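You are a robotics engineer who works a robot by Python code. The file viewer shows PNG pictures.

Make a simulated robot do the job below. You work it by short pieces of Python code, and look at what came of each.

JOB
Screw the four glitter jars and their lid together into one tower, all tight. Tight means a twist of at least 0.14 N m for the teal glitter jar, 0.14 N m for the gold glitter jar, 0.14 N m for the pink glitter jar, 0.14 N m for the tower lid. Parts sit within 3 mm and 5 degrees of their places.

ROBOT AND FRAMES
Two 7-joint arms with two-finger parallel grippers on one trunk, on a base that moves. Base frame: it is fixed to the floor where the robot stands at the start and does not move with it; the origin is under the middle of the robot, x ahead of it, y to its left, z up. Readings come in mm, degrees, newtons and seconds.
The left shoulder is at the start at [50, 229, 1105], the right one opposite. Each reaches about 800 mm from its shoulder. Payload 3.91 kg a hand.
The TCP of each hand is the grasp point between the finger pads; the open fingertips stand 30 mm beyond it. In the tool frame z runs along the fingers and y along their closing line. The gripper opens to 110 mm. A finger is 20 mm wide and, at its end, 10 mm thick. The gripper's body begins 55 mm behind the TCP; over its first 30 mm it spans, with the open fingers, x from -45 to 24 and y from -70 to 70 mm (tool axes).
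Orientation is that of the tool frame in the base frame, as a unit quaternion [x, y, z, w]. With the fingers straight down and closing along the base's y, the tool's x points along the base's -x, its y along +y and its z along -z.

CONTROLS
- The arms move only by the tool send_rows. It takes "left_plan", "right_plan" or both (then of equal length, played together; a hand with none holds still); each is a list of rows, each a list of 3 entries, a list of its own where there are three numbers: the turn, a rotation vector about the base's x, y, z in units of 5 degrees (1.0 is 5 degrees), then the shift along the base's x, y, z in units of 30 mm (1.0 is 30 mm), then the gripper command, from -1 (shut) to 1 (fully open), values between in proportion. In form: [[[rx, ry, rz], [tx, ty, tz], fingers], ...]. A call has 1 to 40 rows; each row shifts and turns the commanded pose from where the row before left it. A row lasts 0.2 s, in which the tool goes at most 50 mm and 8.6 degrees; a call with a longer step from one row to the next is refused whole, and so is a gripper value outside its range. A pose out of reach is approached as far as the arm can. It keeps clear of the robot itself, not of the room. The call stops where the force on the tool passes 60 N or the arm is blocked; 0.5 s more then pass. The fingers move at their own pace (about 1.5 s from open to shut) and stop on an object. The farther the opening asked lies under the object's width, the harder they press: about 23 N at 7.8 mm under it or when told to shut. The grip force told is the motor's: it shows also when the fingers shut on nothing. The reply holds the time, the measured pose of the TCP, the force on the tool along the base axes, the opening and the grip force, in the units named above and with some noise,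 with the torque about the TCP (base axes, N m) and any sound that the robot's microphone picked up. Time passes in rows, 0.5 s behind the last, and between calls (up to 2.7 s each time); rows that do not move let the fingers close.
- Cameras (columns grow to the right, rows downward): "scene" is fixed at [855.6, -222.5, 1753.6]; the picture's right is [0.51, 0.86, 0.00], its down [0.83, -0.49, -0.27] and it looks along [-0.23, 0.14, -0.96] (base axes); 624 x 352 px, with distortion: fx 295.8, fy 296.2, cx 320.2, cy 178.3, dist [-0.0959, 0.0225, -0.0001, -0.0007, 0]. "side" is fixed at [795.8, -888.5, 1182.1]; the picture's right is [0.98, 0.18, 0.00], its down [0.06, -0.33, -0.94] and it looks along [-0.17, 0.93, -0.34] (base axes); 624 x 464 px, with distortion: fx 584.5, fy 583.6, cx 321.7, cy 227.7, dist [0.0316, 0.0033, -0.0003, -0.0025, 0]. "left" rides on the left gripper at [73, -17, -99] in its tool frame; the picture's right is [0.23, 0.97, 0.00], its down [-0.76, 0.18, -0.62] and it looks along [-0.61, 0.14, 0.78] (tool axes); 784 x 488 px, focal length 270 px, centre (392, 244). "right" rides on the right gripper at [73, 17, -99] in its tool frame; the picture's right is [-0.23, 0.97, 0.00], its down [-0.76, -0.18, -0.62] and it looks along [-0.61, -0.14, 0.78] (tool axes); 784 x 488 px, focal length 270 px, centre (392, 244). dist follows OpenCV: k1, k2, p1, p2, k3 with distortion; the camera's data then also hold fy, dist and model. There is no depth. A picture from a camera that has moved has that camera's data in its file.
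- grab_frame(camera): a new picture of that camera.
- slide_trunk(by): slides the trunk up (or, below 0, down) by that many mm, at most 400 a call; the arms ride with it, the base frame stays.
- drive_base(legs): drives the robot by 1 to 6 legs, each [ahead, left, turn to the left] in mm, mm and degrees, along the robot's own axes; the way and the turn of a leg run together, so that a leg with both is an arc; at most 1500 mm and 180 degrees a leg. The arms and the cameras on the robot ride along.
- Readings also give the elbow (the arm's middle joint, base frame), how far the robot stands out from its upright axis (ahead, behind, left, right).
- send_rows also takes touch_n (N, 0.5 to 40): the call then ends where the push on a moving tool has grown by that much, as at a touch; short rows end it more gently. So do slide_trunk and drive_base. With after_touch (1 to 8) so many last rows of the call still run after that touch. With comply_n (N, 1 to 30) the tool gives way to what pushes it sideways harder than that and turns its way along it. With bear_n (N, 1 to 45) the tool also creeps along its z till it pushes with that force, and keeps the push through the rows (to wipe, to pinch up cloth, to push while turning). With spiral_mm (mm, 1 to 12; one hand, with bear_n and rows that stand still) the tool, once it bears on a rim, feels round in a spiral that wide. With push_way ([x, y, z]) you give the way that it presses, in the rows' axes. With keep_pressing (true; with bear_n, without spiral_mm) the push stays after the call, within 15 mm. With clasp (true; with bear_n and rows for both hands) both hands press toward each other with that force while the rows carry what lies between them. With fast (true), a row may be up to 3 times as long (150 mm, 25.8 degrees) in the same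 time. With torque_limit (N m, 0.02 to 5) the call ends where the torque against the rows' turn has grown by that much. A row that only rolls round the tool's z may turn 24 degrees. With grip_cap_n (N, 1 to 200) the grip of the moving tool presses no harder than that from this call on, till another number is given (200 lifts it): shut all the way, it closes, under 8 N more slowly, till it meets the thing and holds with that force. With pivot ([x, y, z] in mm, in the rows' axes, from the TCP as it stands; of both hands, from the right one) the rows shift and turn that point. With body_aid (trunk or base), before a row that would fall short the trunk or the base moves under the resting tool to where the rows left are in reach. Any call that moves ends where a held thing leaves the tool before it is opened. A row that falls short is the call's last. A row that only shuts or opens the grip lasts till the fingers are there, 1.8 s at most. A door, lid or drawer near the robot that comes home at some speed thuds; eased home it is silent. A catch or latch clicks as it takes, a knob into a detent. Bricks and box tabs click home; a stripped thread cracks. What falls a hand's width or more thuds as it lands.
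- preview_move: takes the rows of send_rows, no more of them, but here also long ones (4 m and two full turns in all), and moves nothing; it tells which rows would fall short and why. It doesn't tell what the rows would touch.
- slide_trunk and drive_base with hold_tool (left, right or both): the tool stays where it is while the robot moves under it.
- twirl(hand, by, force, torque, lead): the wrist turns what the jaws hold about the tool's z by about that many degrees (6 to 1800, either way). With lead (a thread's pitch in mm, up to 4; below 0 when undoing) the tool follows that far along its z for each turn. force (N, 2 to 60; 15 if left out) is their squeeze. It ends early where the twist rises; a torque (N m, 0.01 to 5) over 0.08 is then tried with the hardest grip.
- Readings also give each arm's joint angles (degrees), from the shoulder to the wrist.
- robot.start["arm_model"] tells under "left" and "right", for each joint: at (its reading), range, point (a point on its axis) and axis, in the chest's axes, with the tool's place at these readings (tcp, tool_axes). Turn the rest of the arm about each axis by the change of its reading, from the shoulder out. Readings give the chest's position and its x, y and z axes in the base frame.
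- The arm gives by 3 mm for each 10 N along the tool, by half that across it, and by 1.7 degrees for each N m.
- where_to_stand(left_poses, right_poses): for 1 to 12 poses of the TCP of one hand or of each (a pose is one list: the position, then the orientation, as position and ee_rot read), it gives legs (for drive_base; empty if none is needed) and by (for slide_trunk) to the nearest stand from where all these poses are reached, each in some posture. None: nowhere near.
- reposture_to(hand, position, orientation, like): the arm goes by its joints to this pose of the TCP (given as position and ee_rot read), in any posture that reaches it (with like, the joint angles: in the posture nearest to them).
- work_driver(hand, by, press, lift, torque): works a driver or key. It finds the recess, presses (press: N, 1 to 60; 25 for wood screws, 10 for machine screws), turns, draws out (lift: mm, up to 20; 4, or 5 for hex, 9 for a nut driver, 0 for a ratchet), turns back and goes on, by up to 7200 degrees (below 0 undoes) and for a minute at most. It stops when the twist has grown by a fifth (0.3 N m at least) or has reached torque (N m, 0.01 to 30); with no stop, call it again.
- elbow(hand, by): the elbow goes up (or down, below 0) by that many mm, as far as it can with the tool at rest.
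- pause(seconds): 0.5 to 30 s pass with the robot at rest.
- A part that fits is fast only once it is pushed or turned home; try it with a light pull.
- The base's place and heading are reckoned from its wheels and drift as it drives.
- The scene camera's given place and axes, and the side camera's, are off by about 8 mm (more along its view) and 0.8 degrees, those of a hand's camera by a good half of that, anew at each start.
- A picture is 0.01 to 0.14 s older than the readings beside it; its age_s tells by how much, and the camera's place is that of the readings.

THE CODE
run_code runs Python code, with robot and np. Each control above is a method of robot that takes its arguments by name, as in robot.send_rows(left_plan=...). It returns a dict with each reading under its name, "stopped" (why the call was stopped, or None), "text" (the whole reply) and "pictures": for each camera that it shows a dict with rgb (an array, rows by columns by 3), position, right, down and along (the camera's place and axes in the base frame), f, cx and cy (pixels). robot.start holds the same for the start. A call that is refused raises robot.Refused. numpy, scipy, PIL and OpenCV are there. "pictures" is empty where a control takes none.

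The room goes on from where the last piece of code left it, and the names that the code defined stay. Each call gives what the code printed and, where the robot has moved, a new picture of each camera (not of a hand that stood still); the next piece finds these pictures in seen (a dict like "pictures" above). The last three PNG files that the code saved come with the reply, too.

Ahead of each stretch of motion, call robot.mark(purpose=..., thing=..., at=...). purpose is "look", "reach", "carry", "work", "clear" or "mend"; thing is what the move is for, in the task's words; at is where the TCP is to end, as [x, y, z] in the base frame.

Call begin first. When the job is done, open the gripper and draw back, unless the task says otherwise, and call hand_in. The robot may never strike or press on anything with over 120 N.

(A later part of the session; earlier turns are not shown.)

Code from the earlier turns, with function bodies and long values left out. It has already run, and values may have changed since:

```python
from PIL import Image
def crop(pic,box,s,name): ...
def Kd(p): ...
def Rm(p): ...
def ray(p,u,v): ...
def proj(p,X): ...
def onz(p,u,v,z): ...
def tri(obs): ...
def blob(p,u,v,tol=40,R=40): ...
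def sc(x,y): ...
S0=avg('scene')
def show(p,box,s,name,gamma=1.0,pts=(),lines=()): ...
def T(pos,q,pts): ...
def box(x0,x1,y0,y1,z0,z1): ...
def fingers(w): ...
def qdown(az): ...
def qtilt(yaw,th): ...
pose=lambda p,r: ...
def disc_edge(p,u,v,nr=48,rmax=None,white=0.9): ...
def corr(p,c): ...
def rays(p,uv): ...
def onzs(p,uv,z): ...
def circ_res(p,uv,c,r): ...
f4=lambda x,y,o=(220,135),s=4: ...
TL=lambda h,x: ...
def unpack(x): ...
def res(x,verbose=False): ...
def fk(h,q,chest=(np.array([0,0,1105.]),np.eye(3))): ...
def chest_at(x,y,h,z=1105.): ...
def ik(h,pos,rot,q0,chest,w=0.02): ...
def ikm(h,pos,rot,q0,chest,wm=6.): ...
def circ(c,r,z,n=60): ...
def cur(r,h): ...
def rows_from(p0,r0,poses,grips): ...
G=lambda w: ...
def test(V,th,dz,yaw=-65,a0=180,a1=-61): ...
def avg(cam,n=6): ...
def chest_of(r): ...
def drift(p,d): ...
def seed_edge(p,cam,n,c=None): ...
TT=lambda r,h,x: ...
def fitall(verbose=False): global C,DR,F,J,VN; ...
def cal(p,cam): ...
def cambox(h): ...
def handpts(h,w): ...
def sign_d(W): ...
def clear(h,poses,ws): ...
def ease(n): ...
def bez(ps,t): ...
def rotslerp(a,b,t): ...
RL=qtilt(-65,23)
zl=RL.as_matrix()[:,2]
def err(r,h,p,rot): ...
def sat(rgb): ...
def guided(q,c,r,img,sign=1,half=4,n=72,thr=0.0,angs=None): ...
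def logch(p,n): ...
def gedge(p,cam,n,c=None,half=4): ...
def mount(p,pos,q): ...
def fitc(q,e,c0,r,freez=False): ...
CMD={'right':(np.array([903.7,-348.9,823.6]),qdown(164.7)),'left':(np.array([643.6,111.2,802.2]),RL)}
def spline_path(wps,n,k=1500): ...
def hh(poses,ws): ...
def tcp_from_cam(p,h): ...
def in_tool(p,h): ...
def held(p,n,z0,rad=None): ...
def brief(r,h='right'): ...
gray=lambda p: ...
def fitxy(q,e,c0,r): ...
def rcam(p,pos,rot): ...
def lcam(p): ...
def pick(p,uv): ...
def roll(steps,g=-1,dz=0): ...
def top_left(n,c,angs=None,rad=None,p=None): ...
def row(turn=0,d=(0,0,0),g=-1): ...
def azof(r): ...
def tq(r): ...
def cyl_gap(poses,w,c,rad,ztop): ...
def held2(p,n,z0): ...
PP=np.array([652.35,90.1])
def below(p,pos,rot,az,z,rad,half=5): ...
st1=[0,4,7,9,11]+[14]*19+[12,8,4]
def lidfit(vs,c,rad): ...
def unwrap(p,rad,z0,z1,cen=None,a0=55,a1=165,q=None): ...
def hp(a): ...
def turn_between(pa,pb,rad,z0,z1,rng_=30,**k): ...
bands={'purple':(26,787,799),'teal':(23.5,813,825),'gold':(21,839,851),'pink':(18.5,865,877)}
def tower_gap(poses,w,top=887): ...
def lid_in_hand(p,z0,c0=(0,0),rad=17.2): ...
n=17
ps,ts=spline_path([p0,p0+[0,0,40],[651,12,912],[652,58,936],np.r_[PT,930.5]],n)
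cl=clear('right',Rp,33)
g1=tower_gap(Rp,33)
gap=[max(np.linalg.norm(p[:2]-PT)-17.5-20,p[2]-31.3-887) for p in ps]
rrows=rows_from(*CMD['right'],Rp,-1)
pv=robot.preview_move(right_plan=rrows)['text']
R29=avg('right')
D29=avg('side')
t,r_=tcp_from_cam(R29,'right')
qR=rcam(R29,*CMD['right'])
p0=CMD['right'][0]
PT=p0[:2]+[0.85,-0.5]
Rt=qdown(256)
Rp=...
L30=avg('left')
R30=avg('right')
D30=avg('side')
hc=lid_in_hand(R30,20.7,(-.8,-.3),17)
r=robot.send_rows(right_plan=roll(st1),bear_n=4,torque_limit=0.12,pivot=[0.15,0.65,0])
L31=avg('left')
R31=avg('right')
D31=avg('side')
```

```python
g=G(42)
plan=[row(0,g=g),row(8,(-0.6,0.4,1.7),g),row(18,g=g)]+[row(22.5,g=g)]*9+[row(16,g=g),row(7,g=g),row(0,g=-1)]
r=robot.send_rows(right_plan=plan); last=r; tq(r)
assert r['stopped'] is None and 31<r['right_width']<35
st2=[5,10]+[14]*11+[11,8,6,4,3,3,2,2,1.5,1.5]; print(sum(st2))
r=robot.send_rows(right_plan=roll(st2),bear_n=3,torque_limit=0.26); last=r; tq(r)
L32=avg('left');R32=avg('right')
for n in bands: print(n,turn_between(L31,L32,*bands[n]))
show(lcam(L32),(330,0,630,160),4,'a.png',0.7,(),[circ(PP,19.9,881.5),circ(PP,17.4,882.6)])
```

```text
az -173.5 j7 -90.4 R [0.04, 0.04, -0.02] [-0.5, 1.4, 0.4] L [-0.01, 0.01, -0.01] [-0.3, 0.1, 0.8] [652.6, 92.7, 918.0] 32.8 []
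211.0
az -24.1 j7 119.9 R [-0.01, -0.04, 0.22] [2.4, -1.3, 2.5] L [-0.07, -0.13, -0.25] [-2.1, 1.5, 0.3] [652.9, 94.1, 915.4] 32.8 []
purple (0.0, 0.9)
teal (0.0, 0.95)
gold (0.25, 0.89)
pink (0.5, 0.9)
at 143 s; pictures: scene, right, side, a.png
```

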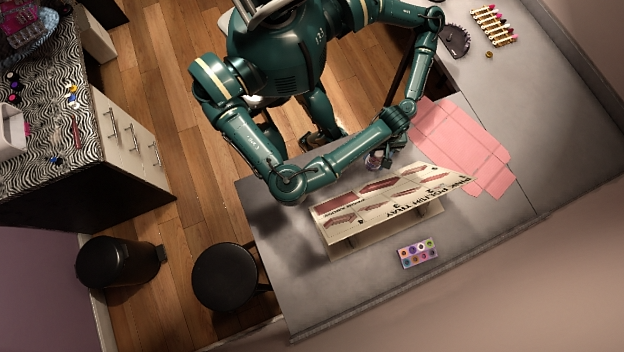

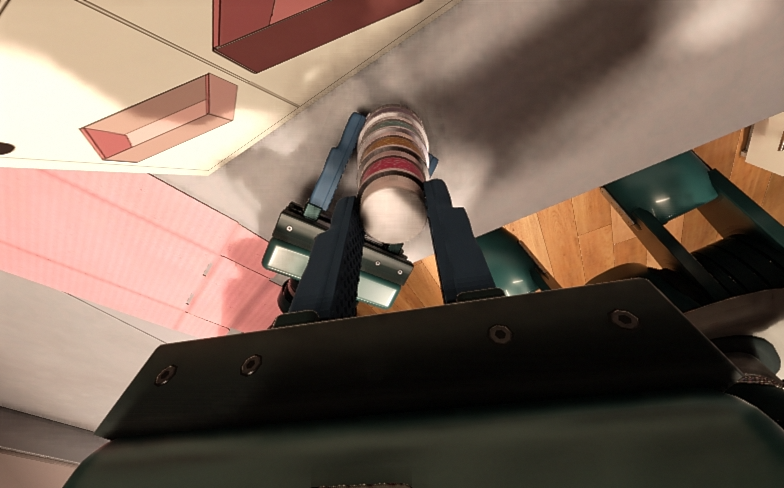

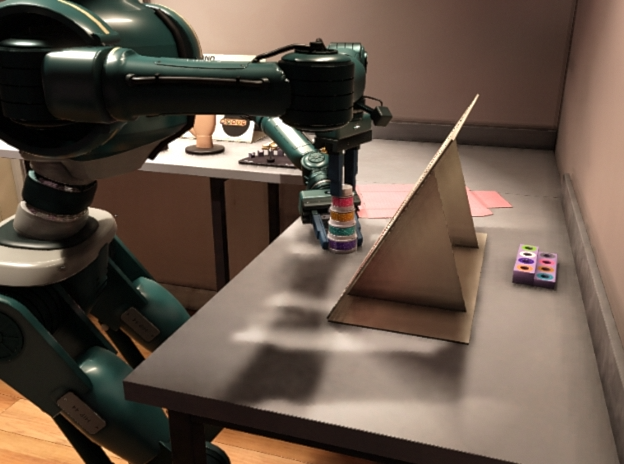

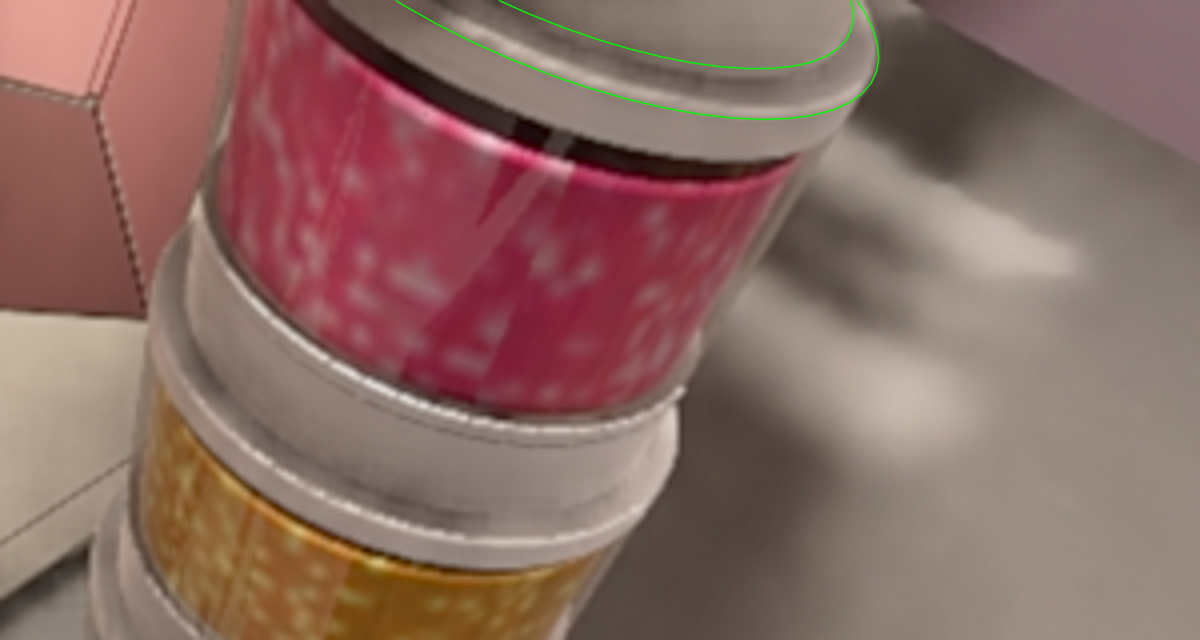

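```python
pr0,_=cur(last,'right'); a0=azof(last); pl0=np.array([643.6,111.2,802.3]); n=13
ps,ts=spline_path([pr0,pr0+[0,0,25],pr0+[-18,-25,55],pr0+[-65,-110,70]],n)
Rp=[(p,qdown(a0)) for p in ps]
tl=np.r_[0,0,0,ease(n-3)]
Lp=[(pl0-95*t*zl+[0,0,30*t*t],RL) for t in tl]
wl=np.r_[70,70,70,np.linspace(70,90,n-3)]; wr=np.linspace(50,80,n)
print(clear('left',Lp,wl).T.round(0)); print(clear('right',Rp,wr)[:,1].round(0)); print(tower_gap(Rp,wr[0],top=893).round(0))
lrows=rows_from(pl0,RL,Lp,G(wl)); rrows=rows_from(pr0,qdown(a0),Rp,G(wr))
pv=robot.preview_move(left_plan=lrows,right_plan=rrows)['text']; print(pv); assert 'every row' in pv
robot.mark(purpose='clear',thing='tower of glitter jars',at=ps[-1].tolist())
r=robot.send_rows(right_plan=[row(0,g=G(50))]); tq(r)
assert r['right_width']>45
r=robot.send_rows(left_plan=lrows,right_plan=rrows); last=r; print(r['text'])
```

```text
[[ 3.  3.  3.  6. 10. 15. 22. 30. 38. 48. 57. 65. 71.]
 [17. 17. 17. 20. 24. 29. 36. 44. 53. 62. 70. 77. 81.]]
[ 85.  89.  95. 104. 114. 124. 132. 139. 144. 149. 153. 155. 157.]
[ 3.  8. 20. 32. 42. 49. 54. 59. 67. 75. 84. 90. 94.]
every row is in reach
az -23.9 j7 119.7 R [-0.01, -0.02, 0.02] [-0.8, -0.2, 0.0] L [0.03, 0.03, -0.01] [-0.3, 0.0, -0.9] [652.9, 93.9, 915.3] 50.1 []
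time: 147.4
left_position: [607.9, 193.1, 868.3]
left_ee_rot: [0.705, -0.449, 0.463, 0.295]
left_ft_force: [0.3, 1.3, -0.2]
left_moment: [0.03, 0.0, -0.01]
left_width: 89.8
left_gripper_force: 0.0
left_joint angles: [50.5, 76.6, -78.8, 119.7, 143.5, -27.6, 93.7]
left_elbow: [294.9, 501.6, 1047.8]
right_position: [586.1, -17.7, 984.8]
right_ee_rot: [0.977, -0.213, -0.003, 0.002]
right_ft_force: [-0.2, 1.0, 0.2]
right_moment: [0.0, 0.01, 0.06]
right_width: 80.0
right_gripper_force: 0.0
right_joint angles: [94.2, 23.1, -79.9, 119.9, -80.2, 98.1, 132.7]
right_elbow: [662.2, -302.7, 1128.0]
left joints allow a turn about the tool's z of: [290.0, -90.0]
right joints allow a turn about the tool's z of: [40.0, -300.0]
trunk travel left (down, up): [-324.0, 179.0]
robot x, y, heading: [265.1, -33.7, 10.3]
stands out: [438.0, 295.0, 590.0, 391.0]
chest position: [266.0, -38.0, 1103.2]
chest axes: [[0.9842, 0.1773, 0.0], [-0.1773, 0.9842, 0.0], [0.0, 0.0, 1.0]]
at 147 s; pictures: scene, right, left, side
```

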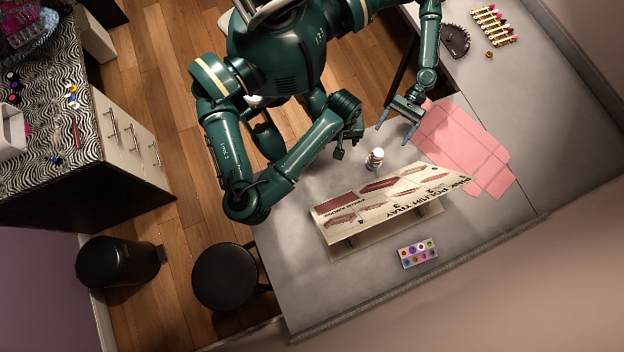

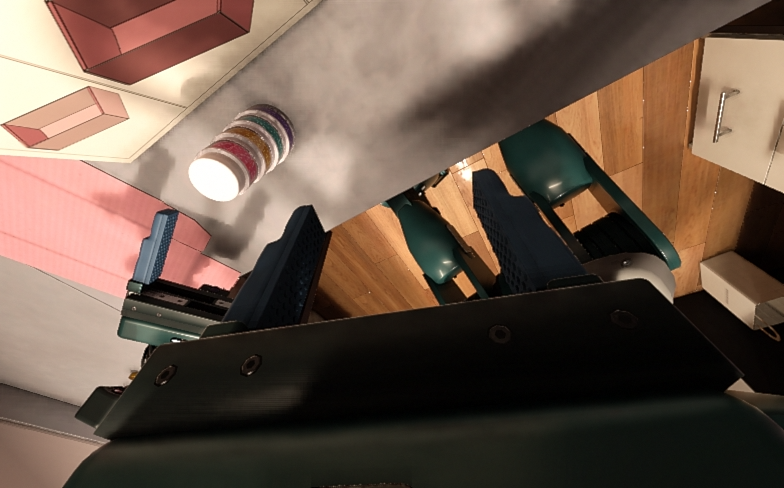

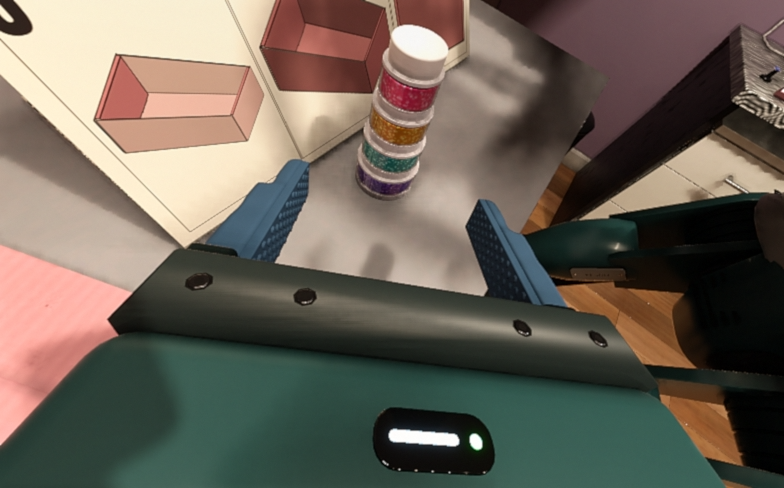

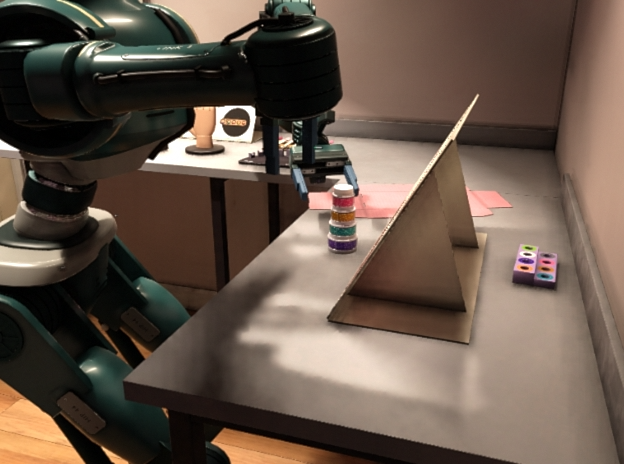

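```python
L33=avg('left');D33=avg('side');S33=avg('scene')
q=cal(L33,'left'); c,rad=lidfit([(q,''),(cal(avg('right'),'right'),'')],np.r_[PP,893.2],17.0); print('lid top',c,rad)
show(q,(330,10,480,215),5,'a.png',0.8)
show(cal(D33,'side'),(310,170,380,262),10,'b.png',0.8,(),[np.array([np.r_[653.6,91,779],np.r_[653.6,91,894]])])
Image.fromarray(np.vstack([S0['rgb'][80:352,200:600],S33['rgb'][80:352,200:600]]).astype(np.uint8)).resize((1000,1360),Image.BICUBIC).save('c.png')
```

```text
lid top [653.32  93.45 894.34] 16.796226680326026
at 147 s; pictures: a.png, b.png, c.png
```

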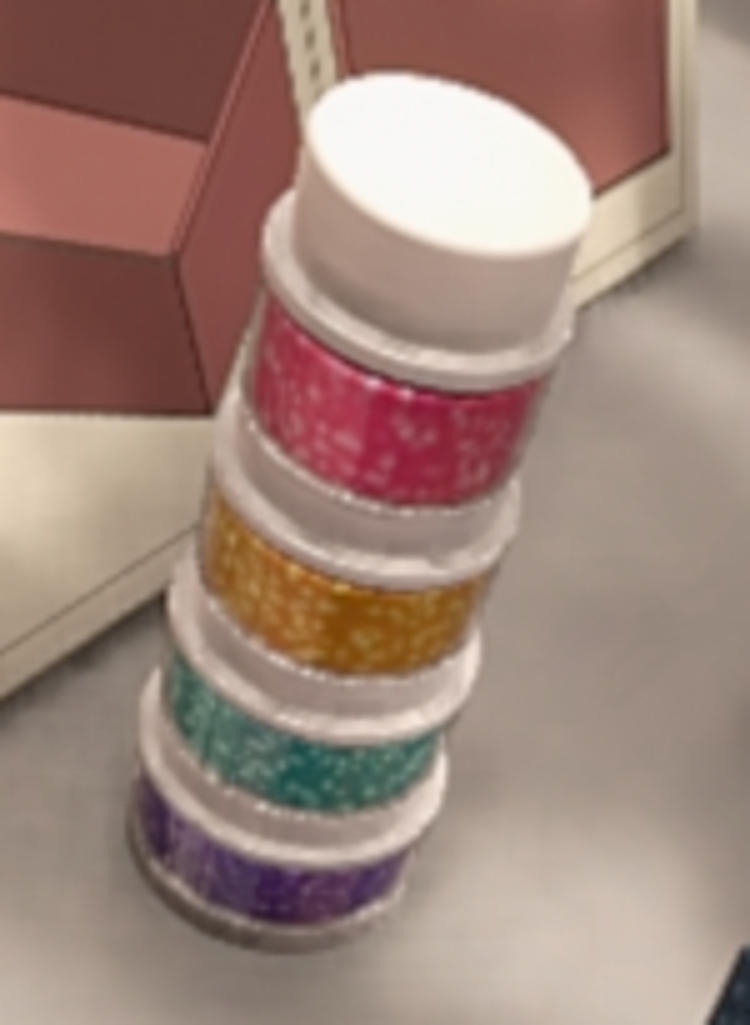

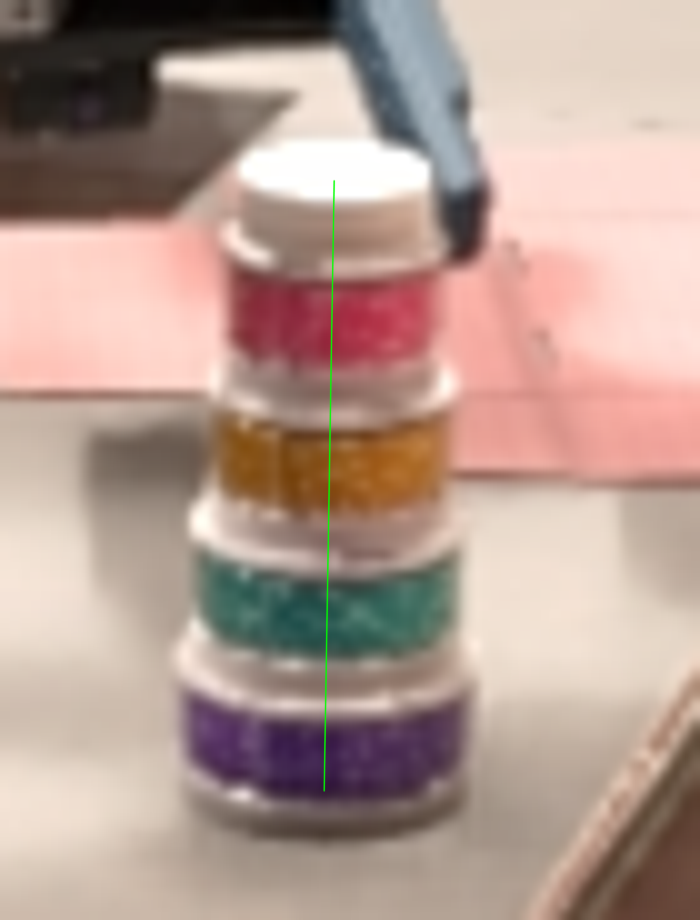

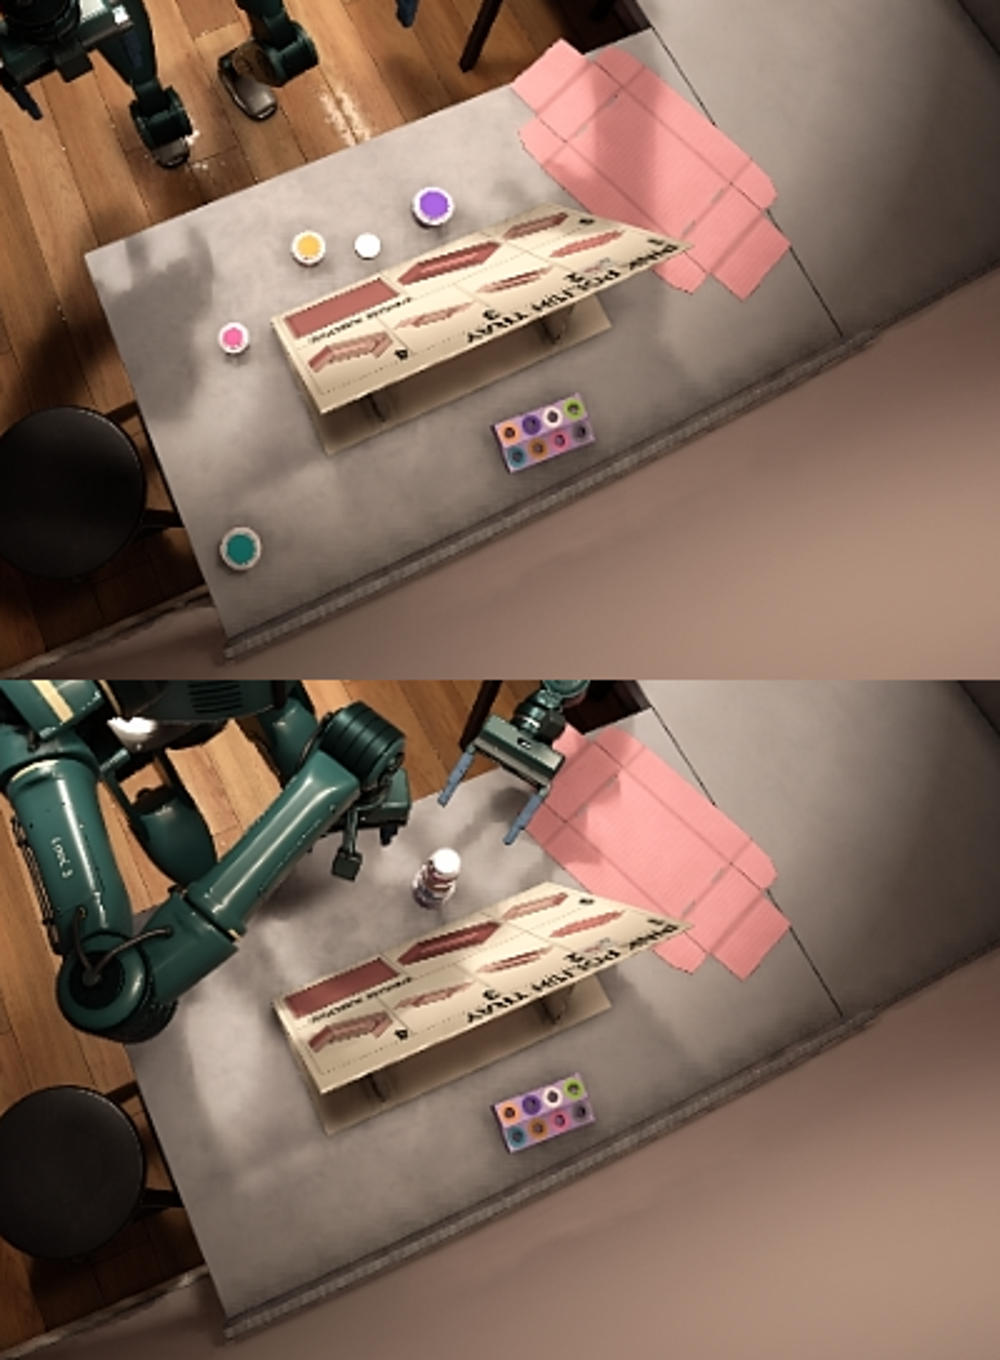

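Request:
hand_in()

```text
Handed in.
```

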